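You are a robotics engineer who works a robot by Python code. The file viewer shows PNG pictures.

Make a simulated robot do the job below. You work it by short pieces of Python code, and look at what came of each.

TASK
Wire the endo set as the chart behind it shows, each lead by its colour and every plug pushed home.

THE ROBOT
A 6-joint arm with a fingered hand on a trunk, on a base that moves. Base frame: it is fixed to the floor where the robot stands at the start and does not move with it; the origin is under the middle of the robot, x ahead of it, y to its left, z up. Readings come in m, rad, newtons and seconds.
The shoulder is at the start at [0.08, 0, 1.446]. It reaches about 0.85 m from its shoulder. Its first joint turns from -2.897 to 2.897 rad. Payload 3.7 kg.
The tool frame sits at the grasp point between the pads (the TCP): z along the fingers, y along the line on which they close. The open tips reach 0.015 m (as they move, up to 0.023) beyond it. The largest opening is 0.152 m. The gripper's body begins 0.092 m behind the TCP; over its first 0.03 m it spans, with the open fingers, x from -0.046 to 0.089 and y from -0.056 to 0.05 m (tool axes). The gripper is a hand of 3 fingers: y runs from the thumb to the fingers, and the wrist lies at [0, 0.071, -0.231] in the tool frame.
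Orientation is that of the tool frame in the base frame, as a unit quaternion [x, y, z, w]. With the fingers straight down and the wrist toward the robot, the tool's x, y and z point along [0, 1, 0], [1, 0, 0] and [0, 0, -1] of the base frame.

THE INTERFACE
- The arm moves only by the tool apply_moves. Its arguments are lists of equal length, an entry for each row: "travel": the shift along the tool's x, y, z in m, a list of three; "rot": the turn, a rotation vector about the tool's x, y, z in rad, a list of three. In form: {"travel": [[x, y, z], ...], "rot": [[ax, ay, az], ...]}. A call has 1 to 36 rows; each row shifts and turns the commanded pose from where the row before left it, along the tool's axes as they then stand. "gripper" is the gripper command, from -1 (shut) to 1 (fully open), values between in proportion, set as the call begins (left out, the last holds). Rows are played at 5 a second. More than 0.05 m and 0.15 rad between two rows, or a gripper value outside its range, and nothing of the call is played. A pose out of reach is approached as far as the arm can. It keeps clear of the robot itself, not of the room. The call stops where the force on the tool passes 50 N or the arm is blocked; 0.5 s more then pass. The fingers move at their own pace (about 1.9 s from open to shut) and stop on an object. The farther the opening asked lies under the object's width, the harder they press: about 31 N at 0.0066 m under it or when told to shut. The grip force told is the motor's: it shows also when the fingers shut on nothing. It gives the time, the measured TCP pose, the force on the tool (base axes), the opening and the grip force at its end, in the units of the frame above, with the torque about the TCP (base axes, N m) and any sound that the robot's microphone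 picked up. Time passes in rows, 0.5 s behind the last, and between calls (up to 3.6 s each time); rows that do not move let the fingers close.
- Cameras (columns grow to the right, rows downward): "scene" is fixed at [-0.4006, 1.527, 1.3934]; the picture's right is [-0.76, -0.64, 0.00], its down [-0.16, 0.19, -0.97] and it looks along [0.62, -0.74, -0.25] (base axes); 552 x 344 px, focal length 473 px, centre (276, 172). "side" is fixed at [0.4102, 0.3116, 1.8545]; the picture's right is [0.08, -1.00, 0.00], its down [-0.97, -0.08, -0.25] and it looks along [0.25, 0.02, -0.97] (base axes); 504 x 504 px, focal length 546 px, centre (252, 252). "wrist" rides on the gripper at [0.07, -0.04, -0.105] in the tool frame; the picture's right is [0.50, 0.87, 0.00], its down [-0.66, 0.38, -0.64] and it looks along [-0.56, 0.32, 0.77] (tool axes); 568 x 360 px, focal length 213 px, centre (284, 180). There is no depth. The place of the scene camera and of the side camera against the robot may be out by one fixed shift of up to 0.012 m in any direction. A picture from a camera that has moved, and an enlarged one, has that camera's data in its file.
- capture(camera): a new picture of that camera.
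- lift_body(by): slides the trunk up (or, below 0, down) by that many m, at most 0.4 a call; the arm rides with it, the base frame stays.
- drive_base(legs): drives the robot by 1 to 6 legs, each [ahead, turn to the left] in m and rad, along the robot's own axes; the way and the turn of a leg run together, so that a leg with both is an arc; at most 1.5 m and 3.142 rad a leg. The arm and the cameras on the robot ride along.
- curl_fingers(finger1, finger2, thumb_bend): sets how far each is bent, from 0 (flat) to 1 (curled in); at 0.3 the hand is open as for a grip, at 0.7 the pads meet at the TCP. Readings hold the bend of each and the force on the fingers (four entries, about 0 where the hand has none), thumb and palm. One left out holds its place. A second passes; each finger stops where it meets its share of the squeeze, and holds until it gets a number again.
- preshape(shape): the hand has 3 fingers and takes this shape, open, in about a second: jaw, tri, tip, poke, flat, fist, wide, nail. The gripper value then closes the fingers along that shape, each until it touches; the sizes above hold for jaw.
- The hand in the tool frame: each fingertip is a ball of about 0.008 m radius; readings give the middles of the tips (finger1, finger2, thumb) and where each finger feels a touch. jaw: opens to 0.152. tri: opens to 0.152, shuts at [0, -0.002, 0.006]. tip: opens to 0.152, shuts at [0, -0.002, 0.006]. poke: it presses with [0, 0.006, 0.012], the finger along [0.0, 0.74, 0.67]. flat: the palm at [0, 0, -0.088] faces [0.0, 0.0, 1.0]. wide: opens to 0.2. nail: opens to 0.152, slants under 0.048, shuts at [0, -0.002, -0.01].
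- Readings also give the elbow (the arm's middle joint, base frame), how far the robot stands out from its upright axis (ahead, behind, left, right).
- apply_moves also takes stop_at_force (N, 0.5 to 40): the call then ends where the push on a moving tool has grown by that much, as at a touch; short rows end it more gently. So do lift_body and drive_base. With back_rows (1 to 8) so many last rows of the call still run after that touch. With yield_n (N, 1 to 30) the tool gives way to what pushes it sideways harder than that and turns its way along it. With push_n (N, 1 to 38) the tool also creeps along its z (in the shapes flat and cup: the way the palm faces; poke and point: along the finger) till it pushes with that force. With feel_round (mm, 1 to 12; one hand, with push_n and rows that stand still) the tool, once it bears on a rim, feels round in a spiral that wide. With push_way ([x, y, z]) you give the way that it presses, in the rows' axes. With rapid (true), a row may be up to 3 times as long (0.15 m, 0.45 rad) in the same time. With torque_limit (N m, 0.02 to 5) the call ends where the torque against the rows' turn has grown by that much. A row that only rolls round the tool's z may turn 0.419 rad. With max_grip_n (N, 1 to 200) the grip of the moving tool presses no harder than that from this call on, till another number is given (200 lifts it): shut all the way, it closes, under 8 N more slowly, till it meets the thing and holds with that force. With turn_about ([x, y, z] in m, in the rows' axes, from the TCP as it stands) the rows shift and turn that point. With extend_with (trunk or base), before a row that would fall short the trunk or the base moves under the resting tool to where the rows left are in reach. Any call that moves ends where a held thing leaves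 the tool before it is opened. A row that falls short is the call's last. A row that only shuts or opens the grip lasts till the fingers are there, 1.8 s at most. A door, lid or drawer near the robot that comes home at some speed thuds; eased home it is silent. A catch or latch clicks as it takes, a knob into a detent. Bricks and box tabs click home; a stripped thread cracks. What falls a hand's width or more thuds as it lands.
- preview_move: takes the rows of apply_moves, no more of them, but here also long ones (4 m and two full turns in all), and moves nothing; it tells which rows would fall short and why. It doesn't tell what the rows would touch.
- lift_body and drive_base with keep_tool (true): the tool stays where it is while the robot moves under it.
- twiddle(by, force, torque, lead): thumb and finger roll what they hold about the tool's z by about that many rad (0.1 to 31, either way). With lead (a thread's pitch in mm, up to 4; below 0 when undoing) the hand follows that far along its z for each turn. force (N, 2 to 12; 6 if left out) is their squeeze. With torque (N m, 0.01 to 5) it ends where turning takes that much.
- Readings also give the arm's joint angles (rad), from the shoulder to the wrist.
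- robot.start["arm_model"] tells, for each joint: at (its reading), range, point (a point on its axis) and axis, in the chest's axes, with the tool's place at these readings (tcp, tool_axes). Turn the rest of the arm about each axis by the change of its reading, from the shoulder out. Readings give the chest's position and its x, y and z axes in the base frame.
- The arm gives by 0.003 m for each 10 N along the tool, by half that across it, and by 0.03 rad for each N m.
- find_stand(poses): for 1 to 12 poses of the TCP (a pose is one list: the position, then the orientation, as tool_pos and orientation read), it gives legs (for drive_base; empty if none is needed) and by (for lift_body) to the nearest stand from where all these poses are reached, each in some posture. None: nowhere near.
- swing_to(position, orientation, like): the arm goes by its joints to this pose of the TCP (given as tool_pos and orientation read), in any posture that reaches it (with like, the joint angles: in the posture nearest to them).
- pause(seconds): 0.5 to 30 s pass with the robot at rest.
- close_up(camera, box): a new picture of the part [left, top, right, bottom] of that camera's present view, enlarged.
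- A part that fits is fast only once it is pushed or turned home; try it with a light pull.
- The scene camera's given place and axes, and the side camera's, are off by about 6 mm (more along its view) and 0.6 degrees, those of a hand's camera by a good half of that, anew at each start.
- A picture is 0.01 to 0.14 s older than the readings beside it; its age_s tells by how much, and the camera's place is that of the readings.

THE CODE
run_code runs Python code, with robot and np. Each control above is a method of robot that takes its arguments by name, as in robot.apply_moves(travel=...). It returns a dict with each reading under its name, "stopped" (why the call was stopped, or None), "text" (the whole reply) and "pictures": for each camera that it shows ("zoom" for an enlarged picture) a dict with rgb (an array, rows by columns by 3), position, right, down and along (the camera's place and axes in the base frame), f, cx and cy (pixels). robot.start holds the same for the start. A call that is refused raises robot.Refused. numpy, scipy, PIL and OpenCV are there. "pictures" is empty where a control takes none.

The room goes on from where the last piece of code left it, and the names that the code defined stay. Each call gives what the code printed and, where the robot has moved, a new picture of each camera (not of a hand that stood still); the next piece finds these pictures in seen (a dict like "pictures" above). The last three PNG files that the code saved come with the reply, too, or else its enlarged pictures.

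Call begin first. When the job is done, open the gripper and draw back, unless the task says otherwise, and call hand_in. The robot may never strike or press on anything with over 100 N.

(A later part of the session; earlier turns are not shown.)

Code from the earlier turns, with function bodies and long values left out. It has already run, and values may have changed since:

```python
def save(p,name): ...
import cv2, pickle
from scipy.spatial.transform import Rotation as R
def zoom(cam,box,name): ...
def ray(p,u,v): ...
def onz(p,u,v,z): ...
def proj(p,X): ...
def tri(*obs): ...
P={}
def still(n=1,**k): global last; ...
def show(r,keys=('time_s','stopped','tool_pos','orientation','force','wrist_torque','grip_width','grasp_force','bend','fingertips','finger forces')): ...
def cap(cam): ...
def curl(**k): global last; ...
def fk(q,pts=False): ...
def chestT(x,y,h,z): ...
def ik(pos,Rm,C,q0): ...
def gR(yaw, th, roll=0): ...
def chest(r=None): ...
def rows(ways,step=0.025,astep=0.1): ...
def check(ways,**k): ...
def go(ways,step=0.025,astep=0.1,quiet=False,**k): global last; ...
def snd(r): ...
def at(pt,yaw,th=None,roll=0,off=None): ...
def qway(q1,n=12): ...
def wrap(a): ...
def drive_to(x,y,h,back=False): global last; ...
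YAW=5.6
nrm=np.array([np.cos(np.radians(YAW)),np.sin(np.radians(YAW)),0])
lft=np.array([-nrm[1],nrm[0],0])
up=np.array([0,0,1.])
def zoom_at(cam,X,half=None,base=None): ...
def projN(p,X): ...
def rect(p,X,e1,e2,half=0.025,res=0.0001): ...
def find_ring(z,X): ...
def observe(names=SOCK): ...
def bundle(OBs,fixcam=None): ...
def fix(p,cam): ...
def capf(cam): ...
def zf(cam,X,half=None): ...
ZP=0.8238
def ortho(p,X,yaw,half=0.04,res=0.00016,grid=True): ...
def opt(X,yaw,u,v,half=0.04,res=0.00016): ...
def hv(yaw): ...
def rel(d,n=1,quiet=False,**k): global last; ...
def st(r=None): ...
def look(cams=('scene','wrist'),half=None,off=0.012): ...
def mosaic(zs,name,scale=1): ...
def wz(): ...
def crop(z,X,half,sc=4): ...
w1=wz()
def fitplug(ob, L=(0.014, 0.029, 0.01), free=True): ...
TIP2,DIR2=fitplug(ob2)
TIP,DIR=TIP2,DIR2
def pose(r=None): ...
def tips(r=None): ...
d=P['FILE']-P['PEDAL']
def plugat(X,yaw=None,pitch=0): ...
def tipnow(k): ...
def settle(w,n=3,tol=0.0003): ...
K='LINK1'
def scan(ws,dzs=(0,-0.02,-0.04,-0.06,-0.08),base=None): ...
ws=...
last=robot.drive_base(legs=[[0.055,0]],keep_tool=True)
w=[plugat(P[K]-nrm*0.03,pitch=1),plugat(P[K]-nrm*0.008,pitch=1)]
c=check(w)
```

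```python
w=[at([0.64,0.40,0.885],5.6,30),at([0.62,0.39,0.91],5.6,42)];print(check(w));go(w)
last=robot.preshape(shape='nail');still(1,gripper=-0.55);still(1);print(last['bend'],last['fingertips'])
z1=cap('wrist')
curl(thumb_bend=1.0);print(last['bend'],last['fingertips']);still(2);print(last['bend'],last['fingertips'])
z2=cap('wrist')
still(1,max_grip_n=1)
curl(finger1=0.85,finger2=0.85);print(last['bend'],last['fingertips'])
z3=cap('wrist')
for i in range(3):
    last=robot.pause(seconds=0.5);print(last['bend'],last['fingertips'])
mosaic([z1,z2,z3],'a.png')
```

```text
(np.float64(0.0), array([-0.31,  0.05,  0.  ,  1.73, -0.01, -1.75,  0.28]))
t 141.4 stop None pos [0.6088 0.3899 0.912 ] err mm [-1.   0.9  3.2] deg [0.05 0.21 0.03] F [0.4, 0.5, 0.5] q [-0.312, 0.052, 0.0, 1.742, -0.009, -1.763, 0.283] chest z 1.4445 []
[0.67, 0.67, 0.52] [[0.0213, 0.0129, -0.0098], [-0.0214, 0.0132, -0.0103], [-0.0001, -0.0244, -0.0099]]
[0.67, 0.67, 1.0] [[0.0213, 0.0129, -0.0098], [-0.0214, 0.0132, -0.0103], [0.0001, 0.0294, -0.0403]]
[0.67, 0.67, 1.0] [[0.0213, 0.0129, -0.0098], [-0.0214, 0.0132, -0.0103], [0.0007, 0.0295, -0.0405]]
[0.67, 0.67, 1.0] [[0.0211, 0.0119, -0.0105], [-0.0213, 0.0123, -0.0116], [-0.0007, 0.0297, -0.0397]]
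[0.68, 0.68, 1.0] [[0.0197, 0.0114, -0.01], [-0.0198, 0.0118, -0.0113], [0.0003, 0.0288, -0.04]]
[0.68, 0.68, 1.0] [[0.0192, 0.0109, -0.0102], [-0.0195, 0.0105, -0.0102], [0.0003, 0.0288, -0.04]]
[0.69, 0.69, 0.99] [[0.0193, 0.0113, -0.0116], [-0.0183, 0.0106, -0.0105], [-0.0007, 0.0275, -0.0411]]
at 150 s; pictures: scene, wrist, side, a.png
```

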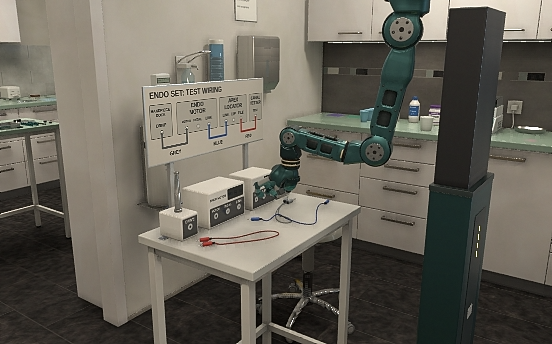

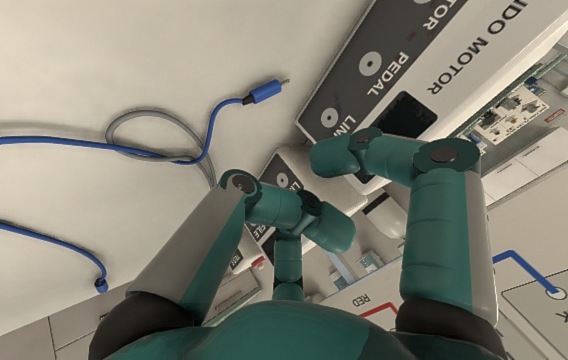

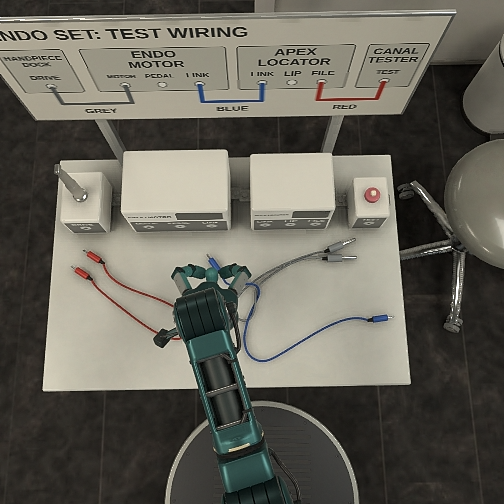

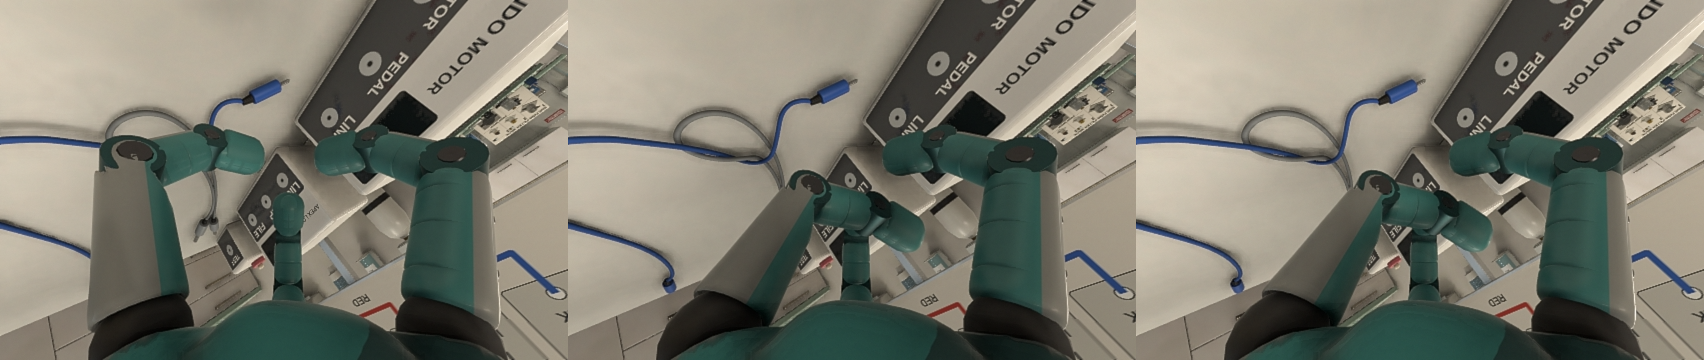

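```python
def ft(): print(last['time_s'],last['bend'],last['fingertips'][:2],last['finger forces'][:2])
still(1,max_grip_n=3);ft()
for i in range(5):
    last=robot.pause(seconds=0.5);ft()
    if i==0: z1=cap('wrist');s1=zf('scene',pose()[0]+[0,0,0.02])
print('open');curl(finger1=0.5,finger2=0.5);ft()
for i in range(3):
    last=robot.pause(seconds=0.5);ft()
mosaic([z1,s1],'a.png')
```

```text
150.5 [0.7, 0.7, 0.99] [[0.0182, 0.0101, -0.0086], [-0.0195, 0.0101, -0.0089]] [0.1, 0.1]
151.1 [0.7, 0.7, 1.0] [[0.016, 0.0087, -0.0073], [-0.0158, 0.0092, -0.0083]] [0.1, 0.0]
151.6 [0.71, 0.71, 1.0] [[0.0157, 0.0087, -0.0081], [-0.0153, 0.0091, -0.0081]] [0.0, 0.0]
152.1 [0.71, 0.71, 1.0] [[0.0138, 0.008, -0.008], [-0.0147, 0.0082, -0.0078]] [0.0, 0.1]
152.6 [0.72, 0.72, 1.0] [[0.0125, 0.0071, -0.0085], [-0.0135, 0.0074, -0.0095]] [0.0, 0.0]
153.1 [0.73, 0.73, 1.0] [[0.011, 0.0063, -0.0074], [-0.0114, 0.0056, -0.0091]] [0.0, 0.0]
open
154.4 [0.67, 0.67, 1.0] [[0.0162, 0.0103, -0.0028], [-0.0165, 0.0094, -0.0029]] [0.1, 0.1]
154.9 [0.64, 0.64, 1.0] [[0.0213, 0.0116, -0.0013], [-0.0217, 0.012, -0.0021]] [0.0, 0.0]
155.4 [0.61, 0.62, 1.0] [[0.0241, 0.0138, -0.0007], [-0.024, 0.0143, -0.0008]] [0.0, 0.1]
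155.9 [0.59, 0.59, 0.99] [[0.0277, 0.0154, 0.001], [-0.028, 0.0155, 0.0011]] [0.0, 0.0]
at 156 s; pictures: scene, wrist, side, a.png
```

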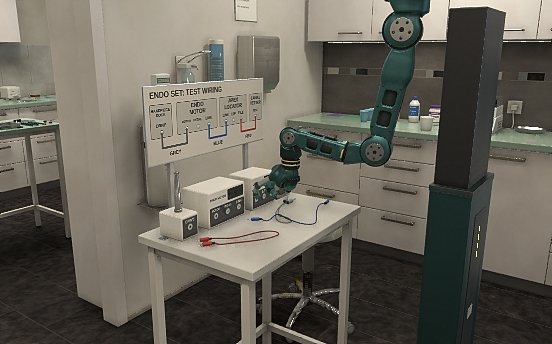

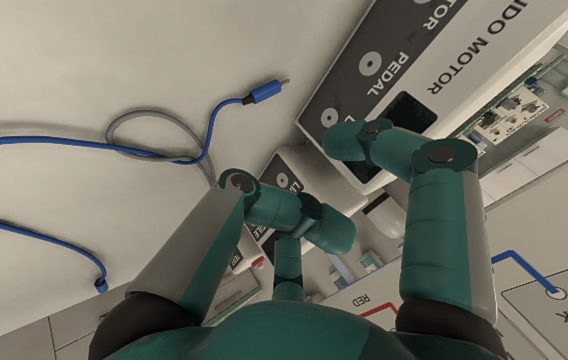

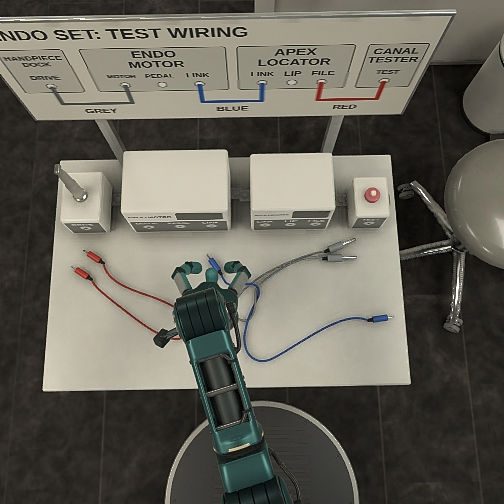

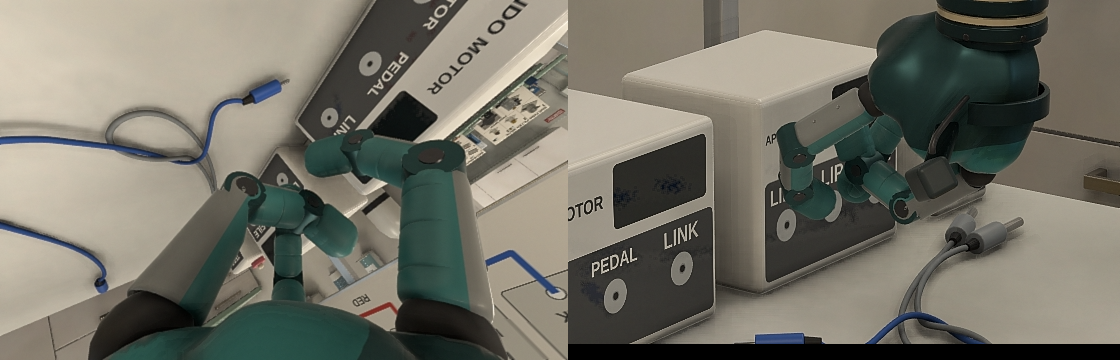

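```python
def ready(g=-0.6):
    global last
    still(1,max_grip_n=200)
    last=robot.preshape(shape='nail');still(1,gripper=g);still(1);curl(thumb_bend=1.0);still(1);ft()
for tgt in [0.93,1.0]:
    ready();still(1,max_grip_n=3);curl(finger1=tgt,finger2=tgt);ft()
    for i in range(4):
        last=robot.pause(seconds=0.5);ft()
ready()
b=capf('wrist');Xg=onz(b,266,91,ZP);print(Xg)
zw=zf('wrist',Xg,70);zs=zf('side',Xg);zc=zf('scene',Xg)
mosaic([ortho(zs,Xg,25),ortho(zw,Xg,25),ortho(zc,Xg,25)],'o.png')
```

```text
161.7 [0.68, 0.68, 1.0] [[0.0201, 0.0114, -0.0099], [-0.02, 0.012, -0.0099]] [0.0, 0.0]
163.3 [0.71, 0.71, 1.0] [[0.0149, 0.0091, -0.0122], [-0.0146, 0.0095, -0.0118]] [0.0, 0.0]
163.8 [0.73, 0.72, 1.0] [[0.0131, 0.008, -0.012], [-0.0134, 0.0073, -0.0126]] [0.1, 0.1]
164.3 [0.74, 0.74, 0.99] [[0.0116, 0.0058, -0.013], [-0.0103, 0.0063, -0.0128]] [0.0, 0.0]
164.8 [0.76, 0.75, 1.0] [[0.0091, 0.0051, -0.0151], [-0.0095, 0.0051, -0.0142]] [0.0, 0.0]
165.3 [0.76, 0.76, 1.0] [[0.0076, 0.005, -0.0144], [-0.0082, 0.0045, -0.0141]] [0.0, 0.0]
170.6 [0.68, 0.67, 1.0] [[0.0199, 0.0114, -0.011], [-0.0207, 0.0116, -0.01]] [0.1, 0.0]
172.2 [0.72, 0.72, 1.0] [[0.0146, 0.01, -0.0132], [-0.0154, 0.0091, -0.0122]] [0.0, 0.1]
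172.7 [0.74, 0.74, 1.0] [[0.012, 0.0074, -0.0156], [-0.0138, 0.008, -0.0161]] [0.1, 0.0]
173.2 [0.76, 0.76, 1.0] [[0.0098, 0.0056, -0.0184], [-0.0111, 0.0065, -0.018]] [0.0, 0.0]
173.7 [0.77, 0.77, 1.0] [[0.0088, 0.0054, -0.0205], [-0.009, 0.0043, -0.0203]] [0.0, 0.1]
174.2 [0.77, 0.77, 1.0] [[0.0088, 0.0054, -0.0205], [-0.009, 0.0043, -0.0203]] [0.0, 0.0]
179.5 [0.68, 0.68, 1.0] [[0.0207, 0.0126, -0.0102], [-0.0191, 0.0121, -0.009]] [0.1, 0.0]
[0.6508 0.3986 0.8238]
at 180 s; pictures: scene, wrist, side, o.png
```

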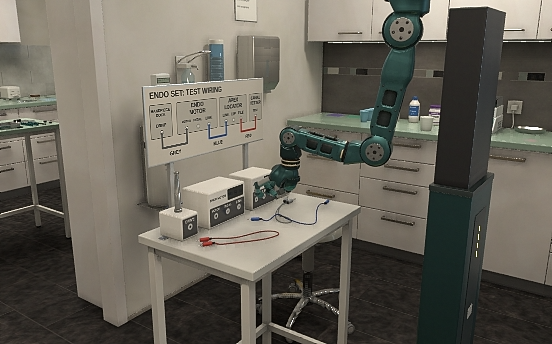

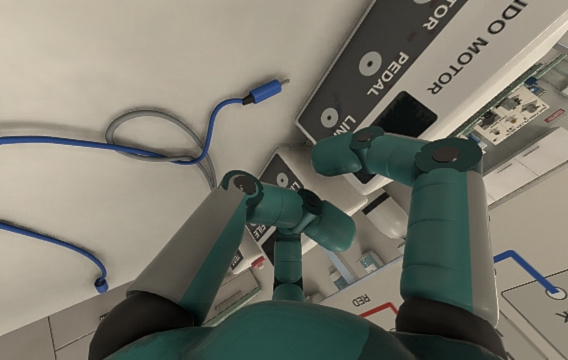

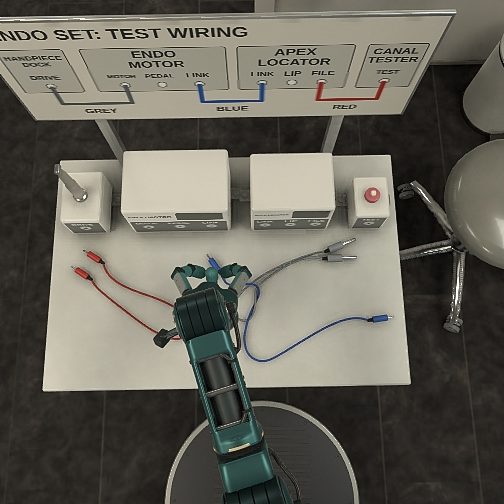

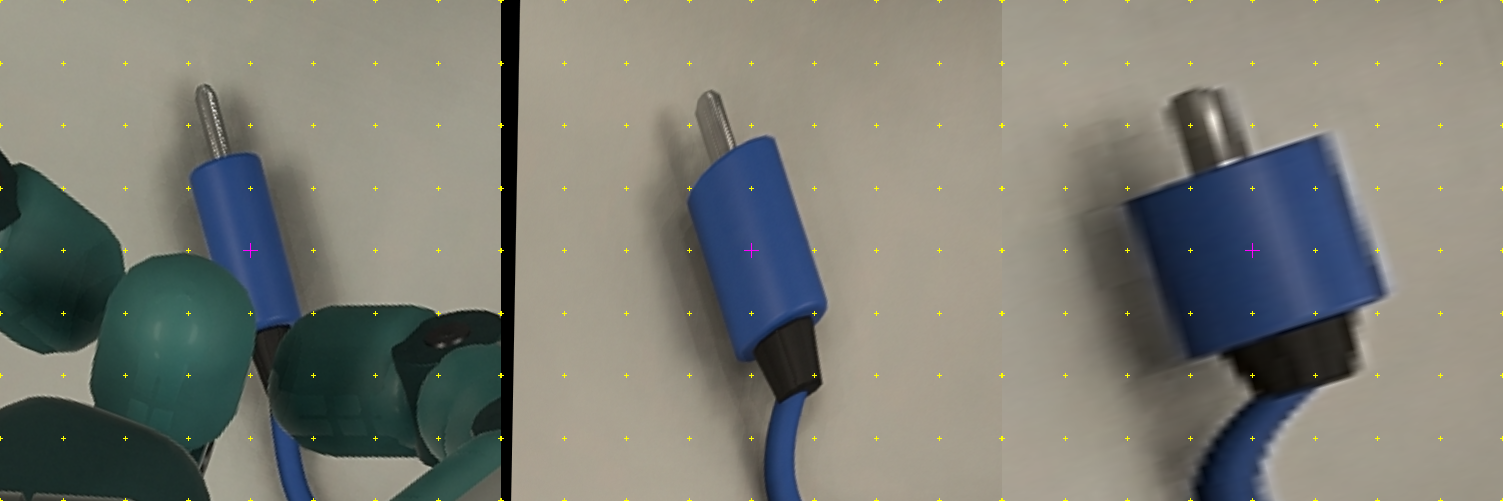

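```python
TH=25;PIN=np.array([0,0.0078,-0.012])
Cb=opt(Xg,25,252,246);Yb=42
def descend(C,Y,back=0.007,th=None,roll=0):
    G=np.array(C)-hv(Y)*back
    w=[at([G[0],G[1],0.848],Y,th,roll)];c=check(w+[at([G[0],G[1],0.828],Y,th,roll)])
    if c[0]>0.001: print('ik',c);return False
    go(w,step=0.012,astep=0.07);settle(w[0],n=2,tol=0.0005)
    go([at([G[0],G[1],0.825],Y,th,roll)],step=0.0015,stop_at_force=2);still(2);st();print(tips())
    return True
w=[at([0.63,0.385,0.875],Yb,30)];print(check(w));go(w)
descend(Cb,Yb)
mosaic([zf('wrist',Cb,70),zf('scene',Cb),zf('side',Cb)],'a.png')
```

```text
(np.float64(0.0), array([-0.16,  0.26,  0.  ,  1.34, -0.09, -1.75, -0.52]))
t 181.3 stop None pos [0.6306 0.3845 0.8577] err mm [ 1.1 -0.  -3. ] deg [ 0.35 -0.08 -0.31] F [0.6, -0.1, -0.2] q [-0.155, 0.253, 0.0, 1.333, -0.08, -1.735, -0.51] chest z 1.4461 []
t 182.3 stop None pos [0.6446 0.3928 0.8368] err mm [-0.2  0.3  2.9] deg [-0.25 -0.14  0.18] F [-1.2, -0.2, 0.0] q [-0.194, 0.387, 0.0, 1.056, -0.124, -1.674, -0.469] chest z 1.4461 []
t 187.0 stop stopped in row 15: the force on the tool changed by as much as was asked; the commanded pose now lies on the row's line, as far along as the tool got pos [0.6447 0.3945 0.8154] err mm [-0.2  2.   4.6] deg [ 0.13  0.05 -0.05] F [0.5, -0.3, 0.9] q [-0.194, 0.419, 0.0, 0.925, -0.115, -1.578, -0.454] chest z 1.4459 []
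  bend [0.68, 0.68, 1.0] tips [[0.0207, 0.0126, -0.0102], [-0.0208, 0.0119, -0.0095]] ff [0.3, 0.4] touch [[0.0181, 0.0052, -0.0025], None, None] F [0.05, 0.07, 0.62] None
[[0.636  0.4146 0.8301]
 [0.6635 0.3835 0.8291]
 [0.6511 0.4016 0.8642]]
at 188 s; pictures: scene, wrist, side, a.png
```

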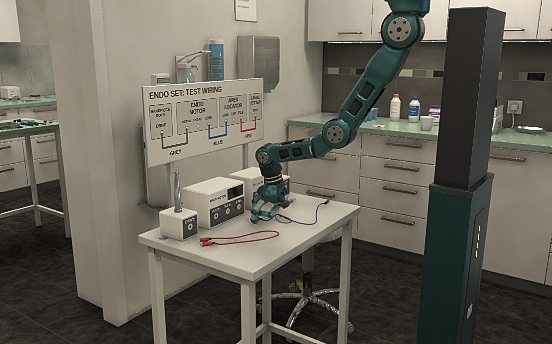

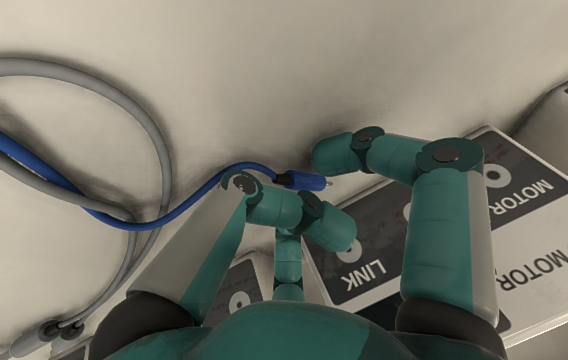

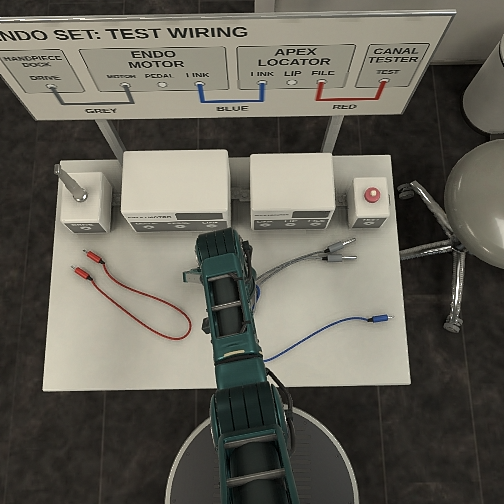

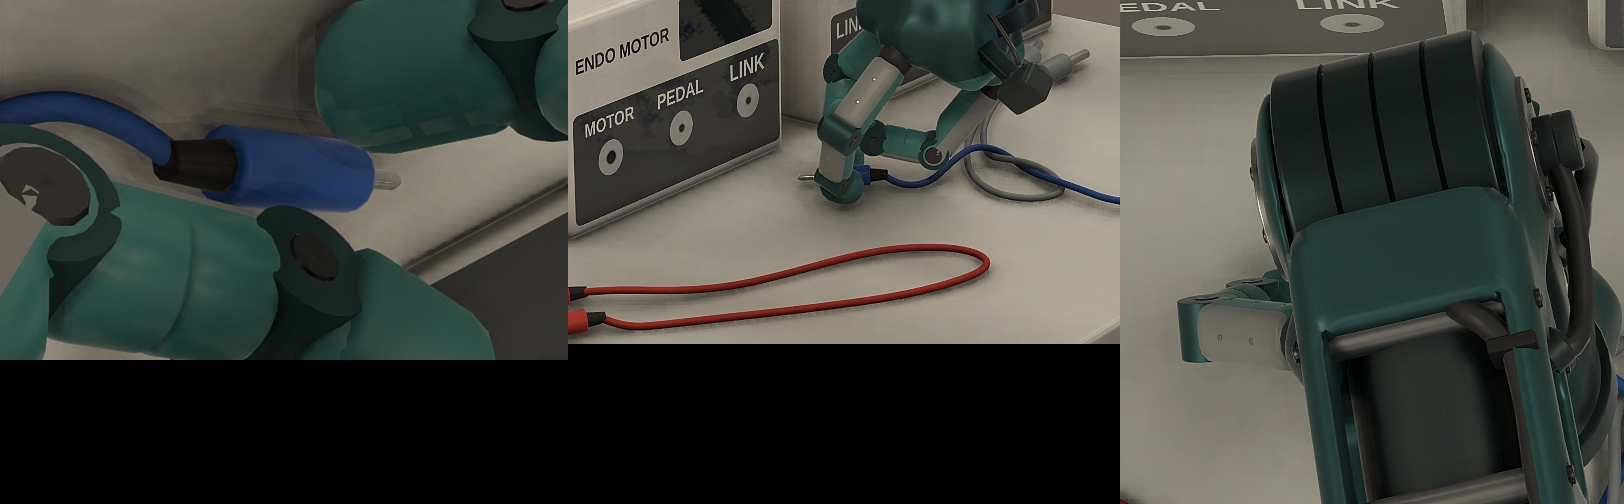

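```python
still(1,max_grip_n=5);curl(finger1=0.93,finger2=0.93);st()
for i in range(3):
    last=robot.pause(seconds=0.7);st()
def wz(): return fix(robot.close_up(camera='wrist',box=[258,150,353,210])['pictures']['zoom'],'wrist')
z1=wz()
still(1,max_grip_n=200);curl(finger1=0.93,finger2=0.93);st()
z2=wz()
mosaic([z1,z2,zf('scene',Cb)],'a.png')
```

```text
bend [0.71, 0.71, 1.0] tips [[0.0161, 0.0085, -0.0115], [-0.0162, 0.0092, -0.0122]] ff [0.1, 0.1] touch None F [-0.05, 0.19, 0.69] None
  bend [0.71, 0.71, 1.0] tips [[0.0161, 0.0085, -0.0115], [-0.0162, 0.0092, -0.0122]] ff [0.1, 0.0] touch None F [0.02, -0.39, 0.11] None
  bend [0.71, 0.71, 1.0] tips [[0.0161, 0.0085, -0.0115], [-0.0162, 0.0092, -0.0122]] ff [0.1, 0.0] touch None F [0.24, -0.25, -0.2] None
  bend [0.71, 0.71, 1.0] tips [[0.0161, 0.0085, -0.0115], [-0.0162, 0.0092, -0.0122]] ff [0.0, 0.1] touch None F [-0.38, 0.12, 0.1] None
  bend [0.73, 0.73, 1.0] tips [[0.0104, 0.006, -0.011], [-0.0114, 0.0059, -0.0113]] ff [15.3, 15.7] touch [[0.0057, 0.006, -0.0086], [-0.0059, 0.0062, -0.0077], None] F [0.17, 0.25, 3.28] None
at 193 s; pictures: scene, wrist, side, a.png
```

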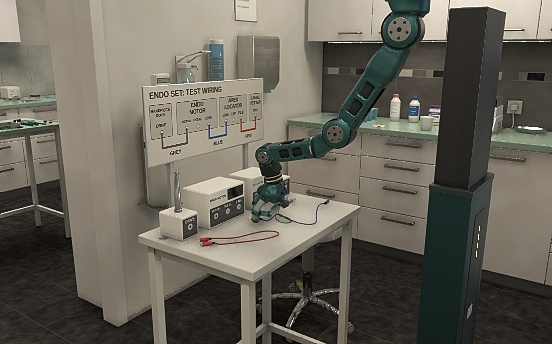

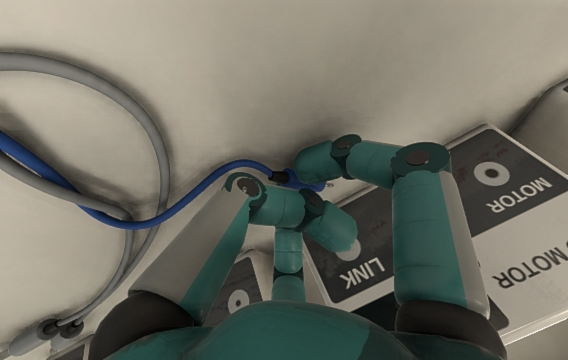

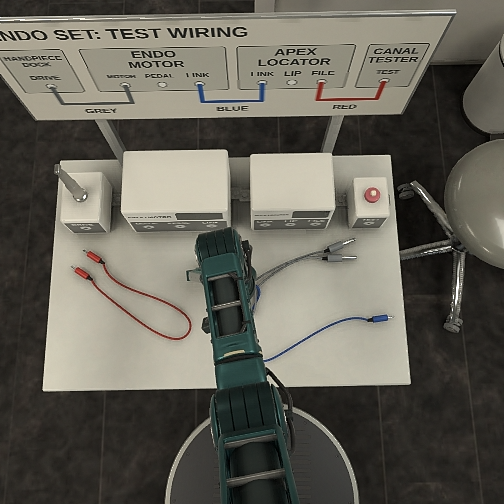

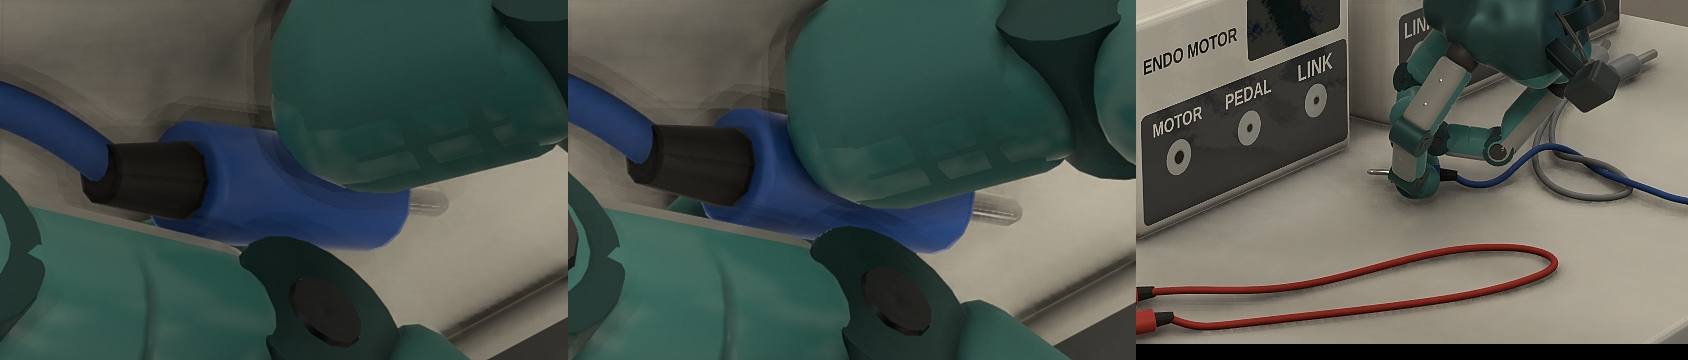

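```python
rel([0,0,0.006],n=3);st()
go([at([0.648,0.392,0.862],Yb)],step=0.008);st()
a=look(('scene','side','wrist'));w1=wz()
X=a[0]['toolp']+a[0]['toolR']@np.array([0,0.014,-0.005])
c1=crop(a[0],X,70,5);c2=crop(a[1],X,116,3)
mosaic([c1],'a.png');mosaic([c2],'b.png');mosaic([w1],'c.png',2)
```

```text
t 194.0 None [0.6444, 0.3941, 0.8217] F [0.2, -0.3, 0.2] ff [14.3, 14.4] []
  bend [0.73, 0.73, 1.0] tips [[0.0104, 0.006, -0.011], [-0.0114, 0.0059, -0.0113]] ff [14.3, 14.4] touch [[0.0055, 0.0064, -0.0087], [-0.006, 0.0068, -0.009], None] F [0.2, -0.3, 0.2] None
t 195.3 stop None pos [0.6476 0.3909 0.8491] err mm [1.1 0.2 1.3] deg [ 0.13  0.1  -0.19] F [-0.4, 0.4, 0.2] q [-0.187, 0.384, 0.0, 1.117, -0.119, -1.733, -0.48] chest z 1.4459 []
  bend [0.73, 0.73, 1.0] tips [[0.0104, 0.006, -0.011], [-0.0114, 0.0059, -0.0113]] ff [14.2, 14.2] touch [[0.0052, 0.0062, -0.0095], [-0.0063, 0.0071, -0.0083], None] F [-0.4, 0.4, 0.2] None
scene V 9
side V 10
wrist V 11
at 196 s; pictures: scene, wrist, side, a.png, b.png, c.png
```

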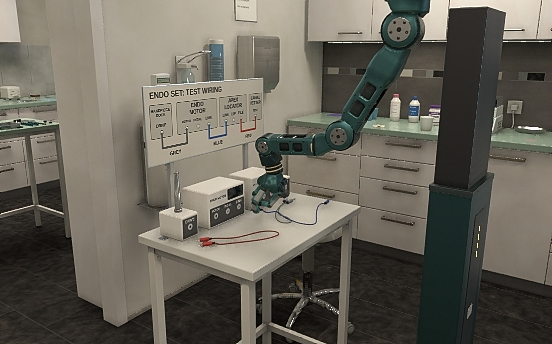

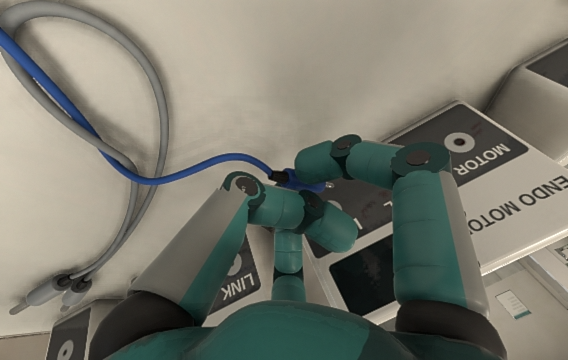

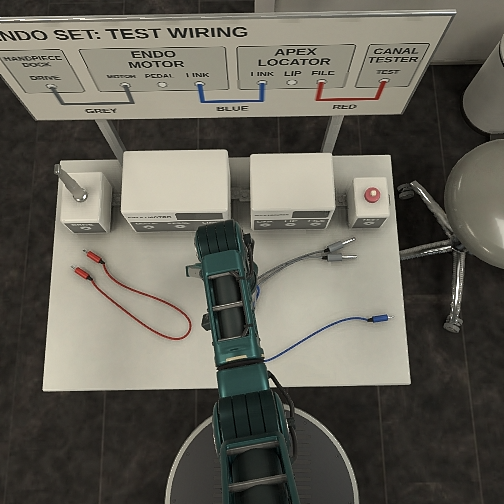

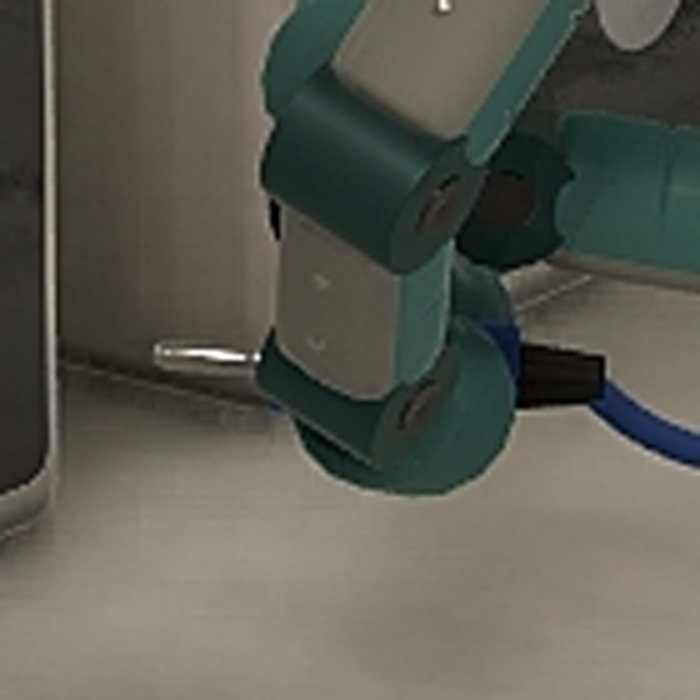

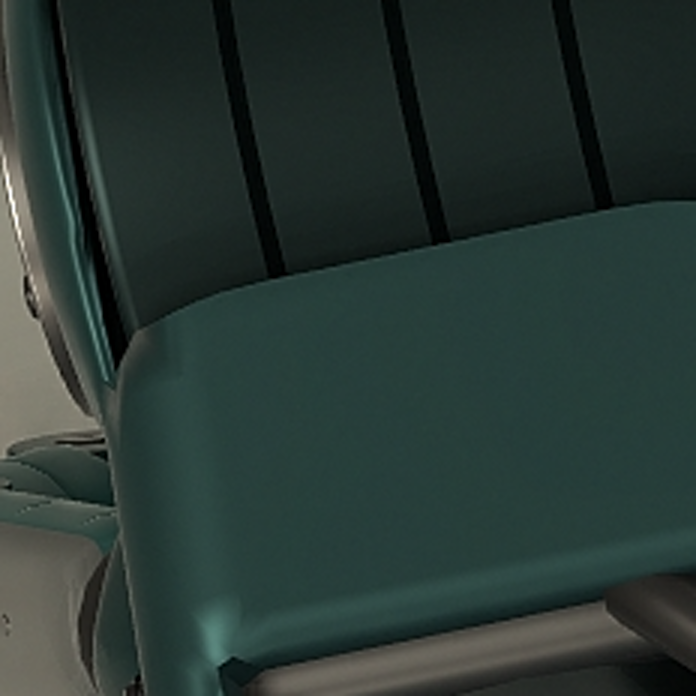

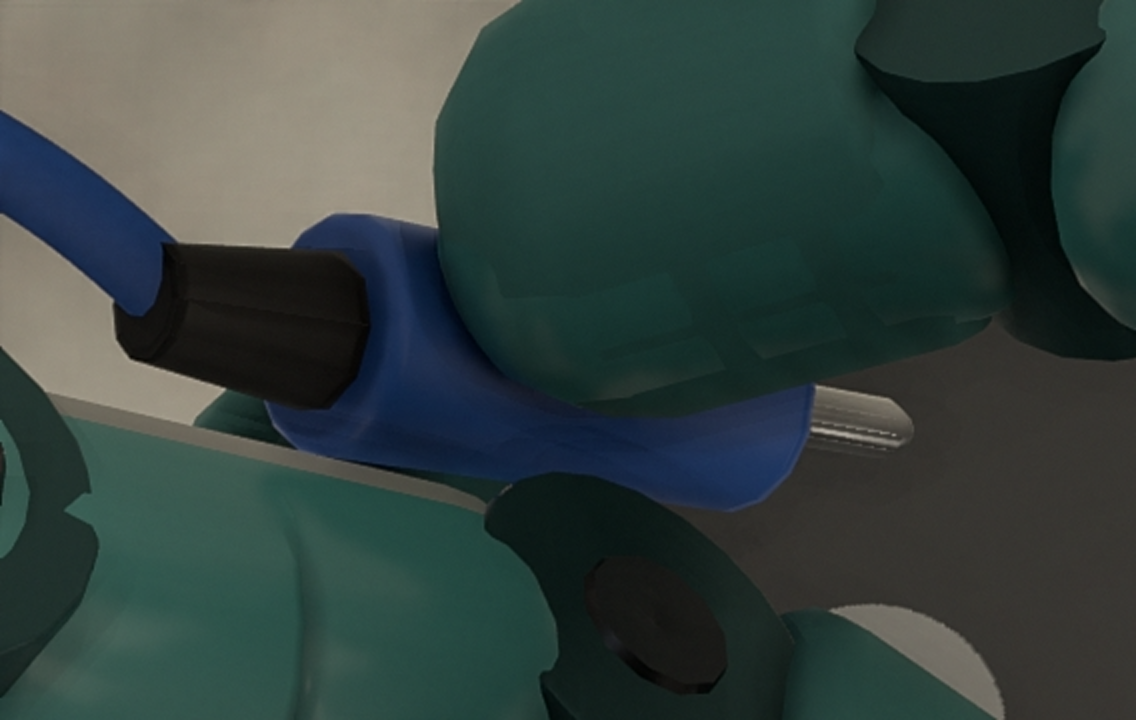

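```python
tp,tR=a[0]['toolp'],a[0]['toolR'];LB=(0.0139,0.029,0.0095)
ob=[(c1,tp,tR,0,152,353,5e-4),(c1,tp,tR,2,520,374,7e-4),(c1,tp,tR,3,605,379,5e-4),(w1,tp,tR,0,454,216,3e-4),(w1,tp,tR,3,73.5,151,3e-4),(w1,tp,tR,2,165,165,5e-4)]
TIP,DIR=fitplug(ob,LB)
K='LINK1'
w=[plugat(P[K]-nrm*0.03),plugat(P[K]-nrm*0.006)];c=check(w+[plugat(P[K]+nrm*0.016)]);print(c)
if c[0]<0.001:
    go(w[:1],step=0.008,astep=0.05);st();w2=wz()
    if last['finger forces'][0]>5:
        go(w[1:],step=0.006,stop_at_force=3);settle(w[-1]);st();print(tipnow(K))
        w3=wz();mosaic([w1,w2,w3],'a.png');z=zf('scene',P[K]);mosaic([crop(z,P[K]-nrm*0.015,100,4)],'b.png')
```

```text
tip [0.001  0.034  0.0047] yaw_left -0.7 theta_level 21.8 L [0.0133 0.0284 0.01  ] sd [0.4423 0.3621 0.4854] [0.7632 0.6671]
res [ 0.4  1.2 -0.   0.4  0.6  0.5  0.4  0.7  0.4  0.2 -0.2  0.4 -0.3 -0.3
  0.3]
(np.float64(0.0), array([-0.23,  0.73,  0.  ,  0.49,  0.06, -1.53,  0.18]))
t 198.9 stop None pos [0.6525 0.401  0.8495] err mm [-2.1 -0.4  0.3] deg [ 0.17 -0.3   0.41] F [0.8, 0.6, 0.2] q [-0.246, 0.454, 0.0, 1.002, 0.065, -1.758, 0.202] chest z 1.4459 []
  bend [0.73, 0.73, 1.0] tips [[0.0104, 0.006, -0.011], [-0.0114, 0.0059, -0.0113]] ff [14.2, 14.2] touch [[0.0043, 0.0056, -0.0092], [-0.0057, 0.0069, -0.0094], None] F [0.8, 0.6, 0.2] None
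t 200.8 stop None pos [0.6793 0.4037 0.8494] err mm [ 0.8 -0.   0.2] deg [ 0.01  0.09 -0.17] F [0.4, 0.4, -1.3] q [-0.234, 0.579, 0.0, 0.78, 0.059, -1.67, 0.194] chest z 1.4459 []
  bend [0.73, 0.73, 1.0] tips [[0.0104, 0.006, -0.011], [-0.0114, 0.0059, -0.0113]] ff [14.1, 14.1] touch [[0.0051, 0.0058, -0.0095], [-0.0064, 0.0055, -0.0088], None] F [0.4, -0.4, 0.3] None
(array([-5.7657,  0.7431,  1.6189]), array([ 0.3965, -0.1315]))
at 204 s; pictures: scene, wrist, side, a.png, b.png
```

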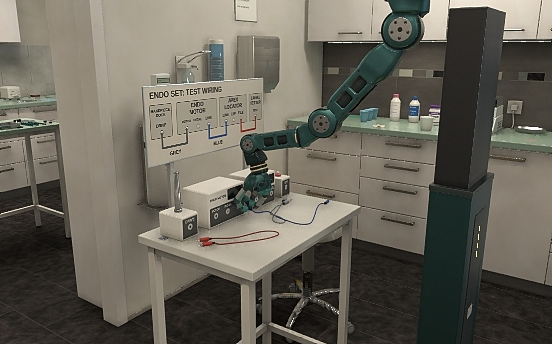

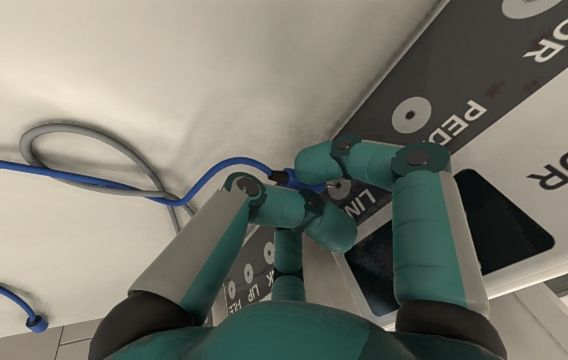

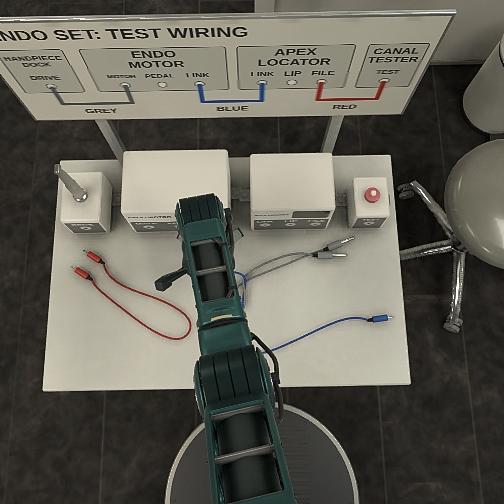

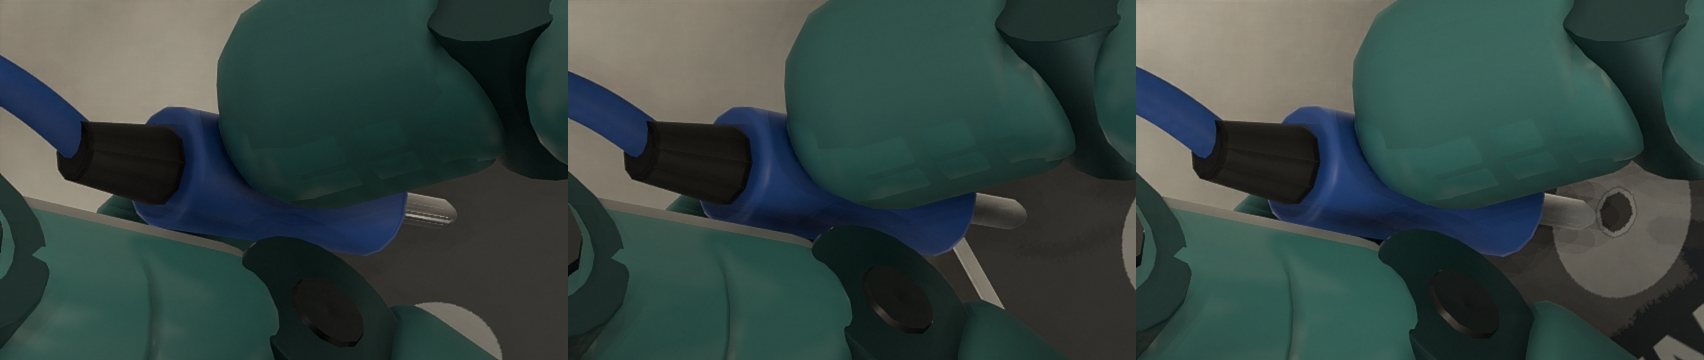

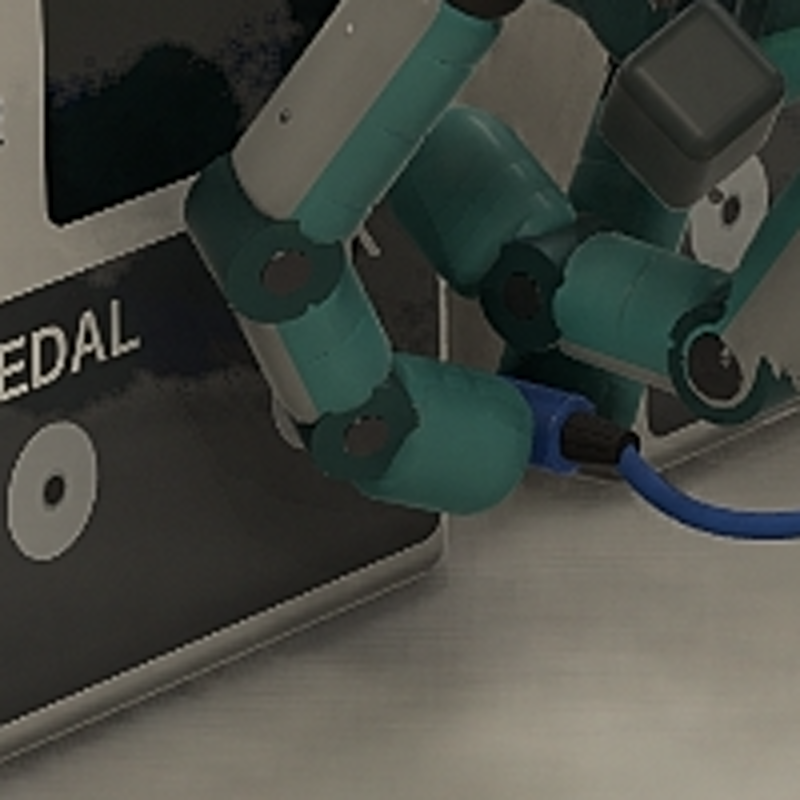

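```python
def onpanel(p,u,v,k):
    o,d=ray(p,u,v);return o+d*((P[k]-o)@nrm)/(d@nrm)
def find_hole(z,k,guess=None):
    im,g=rect(z,P[k] if guess is None else guess,-lft,-up,half=0.008,res=0.00005)
    gr=cv2.GaussianBlur(im[...,0].astype(np.float32),(0,0),2)
    r0=(0.0022 if k not in('DRIVE','MOTOR') else 0.0033)/0.00005;n=int(r0*1.5)
    yy,xx=np.mgrid[-n:n+1,-n:n+1];tm=(np.hypot(xx,yy)>r0).astype(np.float32)
    m=cv2.matchTemplate(gr,tm,cv2.TM_CCOEFF_NORMED);_,s,_,loc=cv2.minMaxLoc(m)
    return (P[k] if guess is None else guess)-lft*g[loc[0]+n]-up*g[loc[1]+n],s
def tip_on_ray(z,u,v):
    o,d=ray(z,u,v);X=z['toolp']+z['toolR']@TIP;Y=o+d*((X-o)@d);return z['toolR'].T@(Y-z['toolp'])
TIP=tip_on_ray(w3,454.5,216);print(TIP)
def err(k,z=None):
    z=z or wz();H,s=find_hole(z,k);X=z['toolp']+z['toolR']@TIP;e=X-H
    print('hole-P',((H-P[k])*1000).round(1),'score',round(s,2),'tip err (depth,left,up)',(np.array([e@nrm,e@lft,e[2]])*1000).round(2));return e,s
e,s=err(K,w3)
for i in range(4):
    lat=e-nrm*(e@nrm)
    if np.linalg.norm(lat)<0.00035: break
    rel(-lat*0.8,quiet=True);still(2);e,s=err(K)
mosaic([wz()],'a.png',2)
```

```text
[0.0011 0.0338 0.0048]
hole-P [-0.1  0.6 -0.2] score 0.92 tip err (depth,left,up) [-5.83  0.2   1.7 ]
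hole-P [ 0.  -0.3 -0.6] score 0.94 tip err (depth,left,up) [-5.9  -0.77  0.23]
hole-P [ 0.  -0.3 -0.5] score 0.95 tip err (depth,left,up) [-5.9  -0.77  0.18]
hole-P [-0.1  0.6 -0.6] score 0.95 tip err (depth,left,up) [-7.68  0.76  0.83]
hole-P [ 0.  -0.1  0.2] score 0.95 tip err (depth,left,up) [-7.65  0.14 -0.46]
at 208 s; pictures: scene, wrist, side, a.png
```

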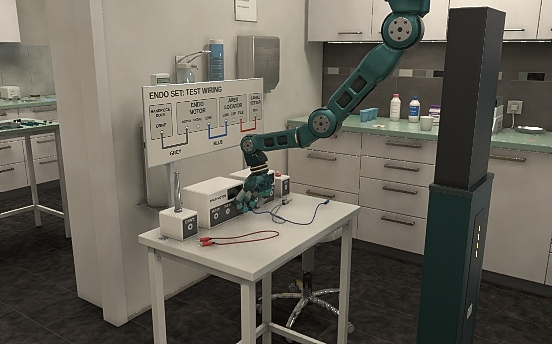

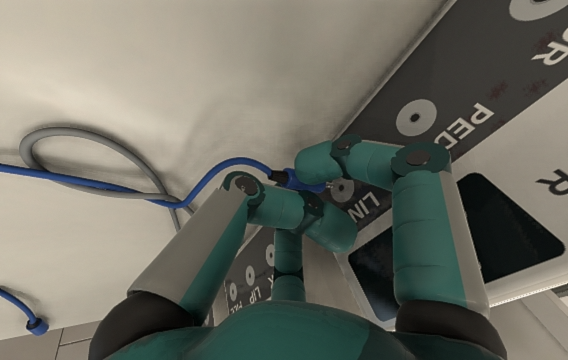

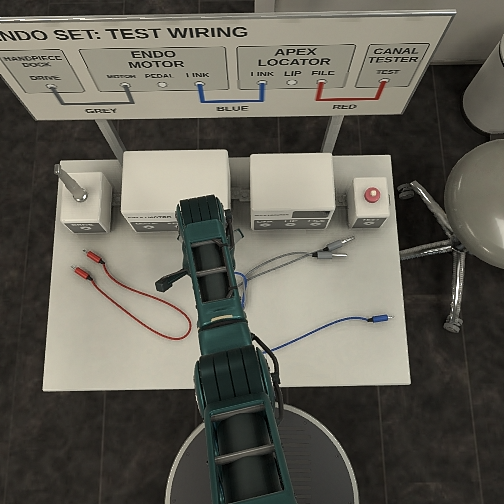

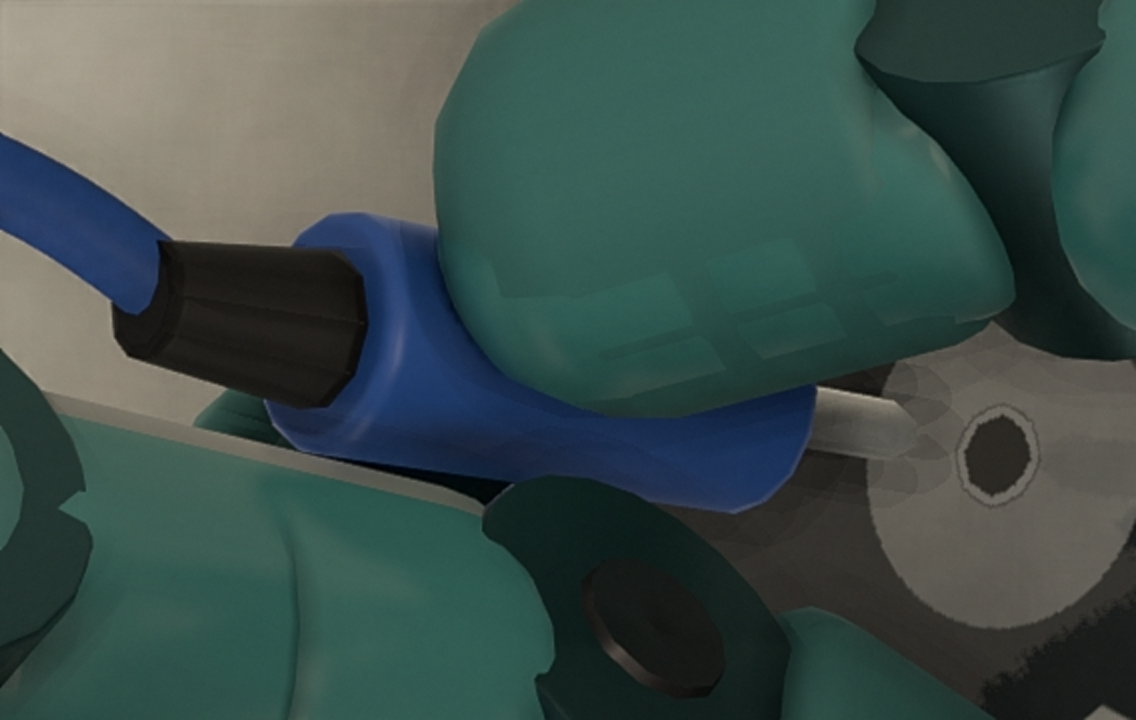

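```python
rel(nrm*0.012,n=12,stop_at_force=4);still(2);st();print(tipnow(K))
mosaic([wz()],'a.png',2)
```

```text
t 210.7 None [0.6882, 0.4059, 0.8476] F [-3.5, -1.2, 0.2] ff [13.9, 14.4] []
  bend [0.73, 0.73, 1.0] tips [[0.0104, 0.006, -0.011], [-0.0115, 0.0065, -0.0107]] ff [13.8, 14.3] touch [[0.0049, 0.0057, -0.0088], [-0.0064, 0.0059, -0.0095], None] F [-3.03, -0.68, 0.03] None
(array([ 4.6407,  1.5278, -1.608 ]), array([ 0.2992, -0.0165]))
at 211 s; pictures: scene, wrist, side, a.png
```

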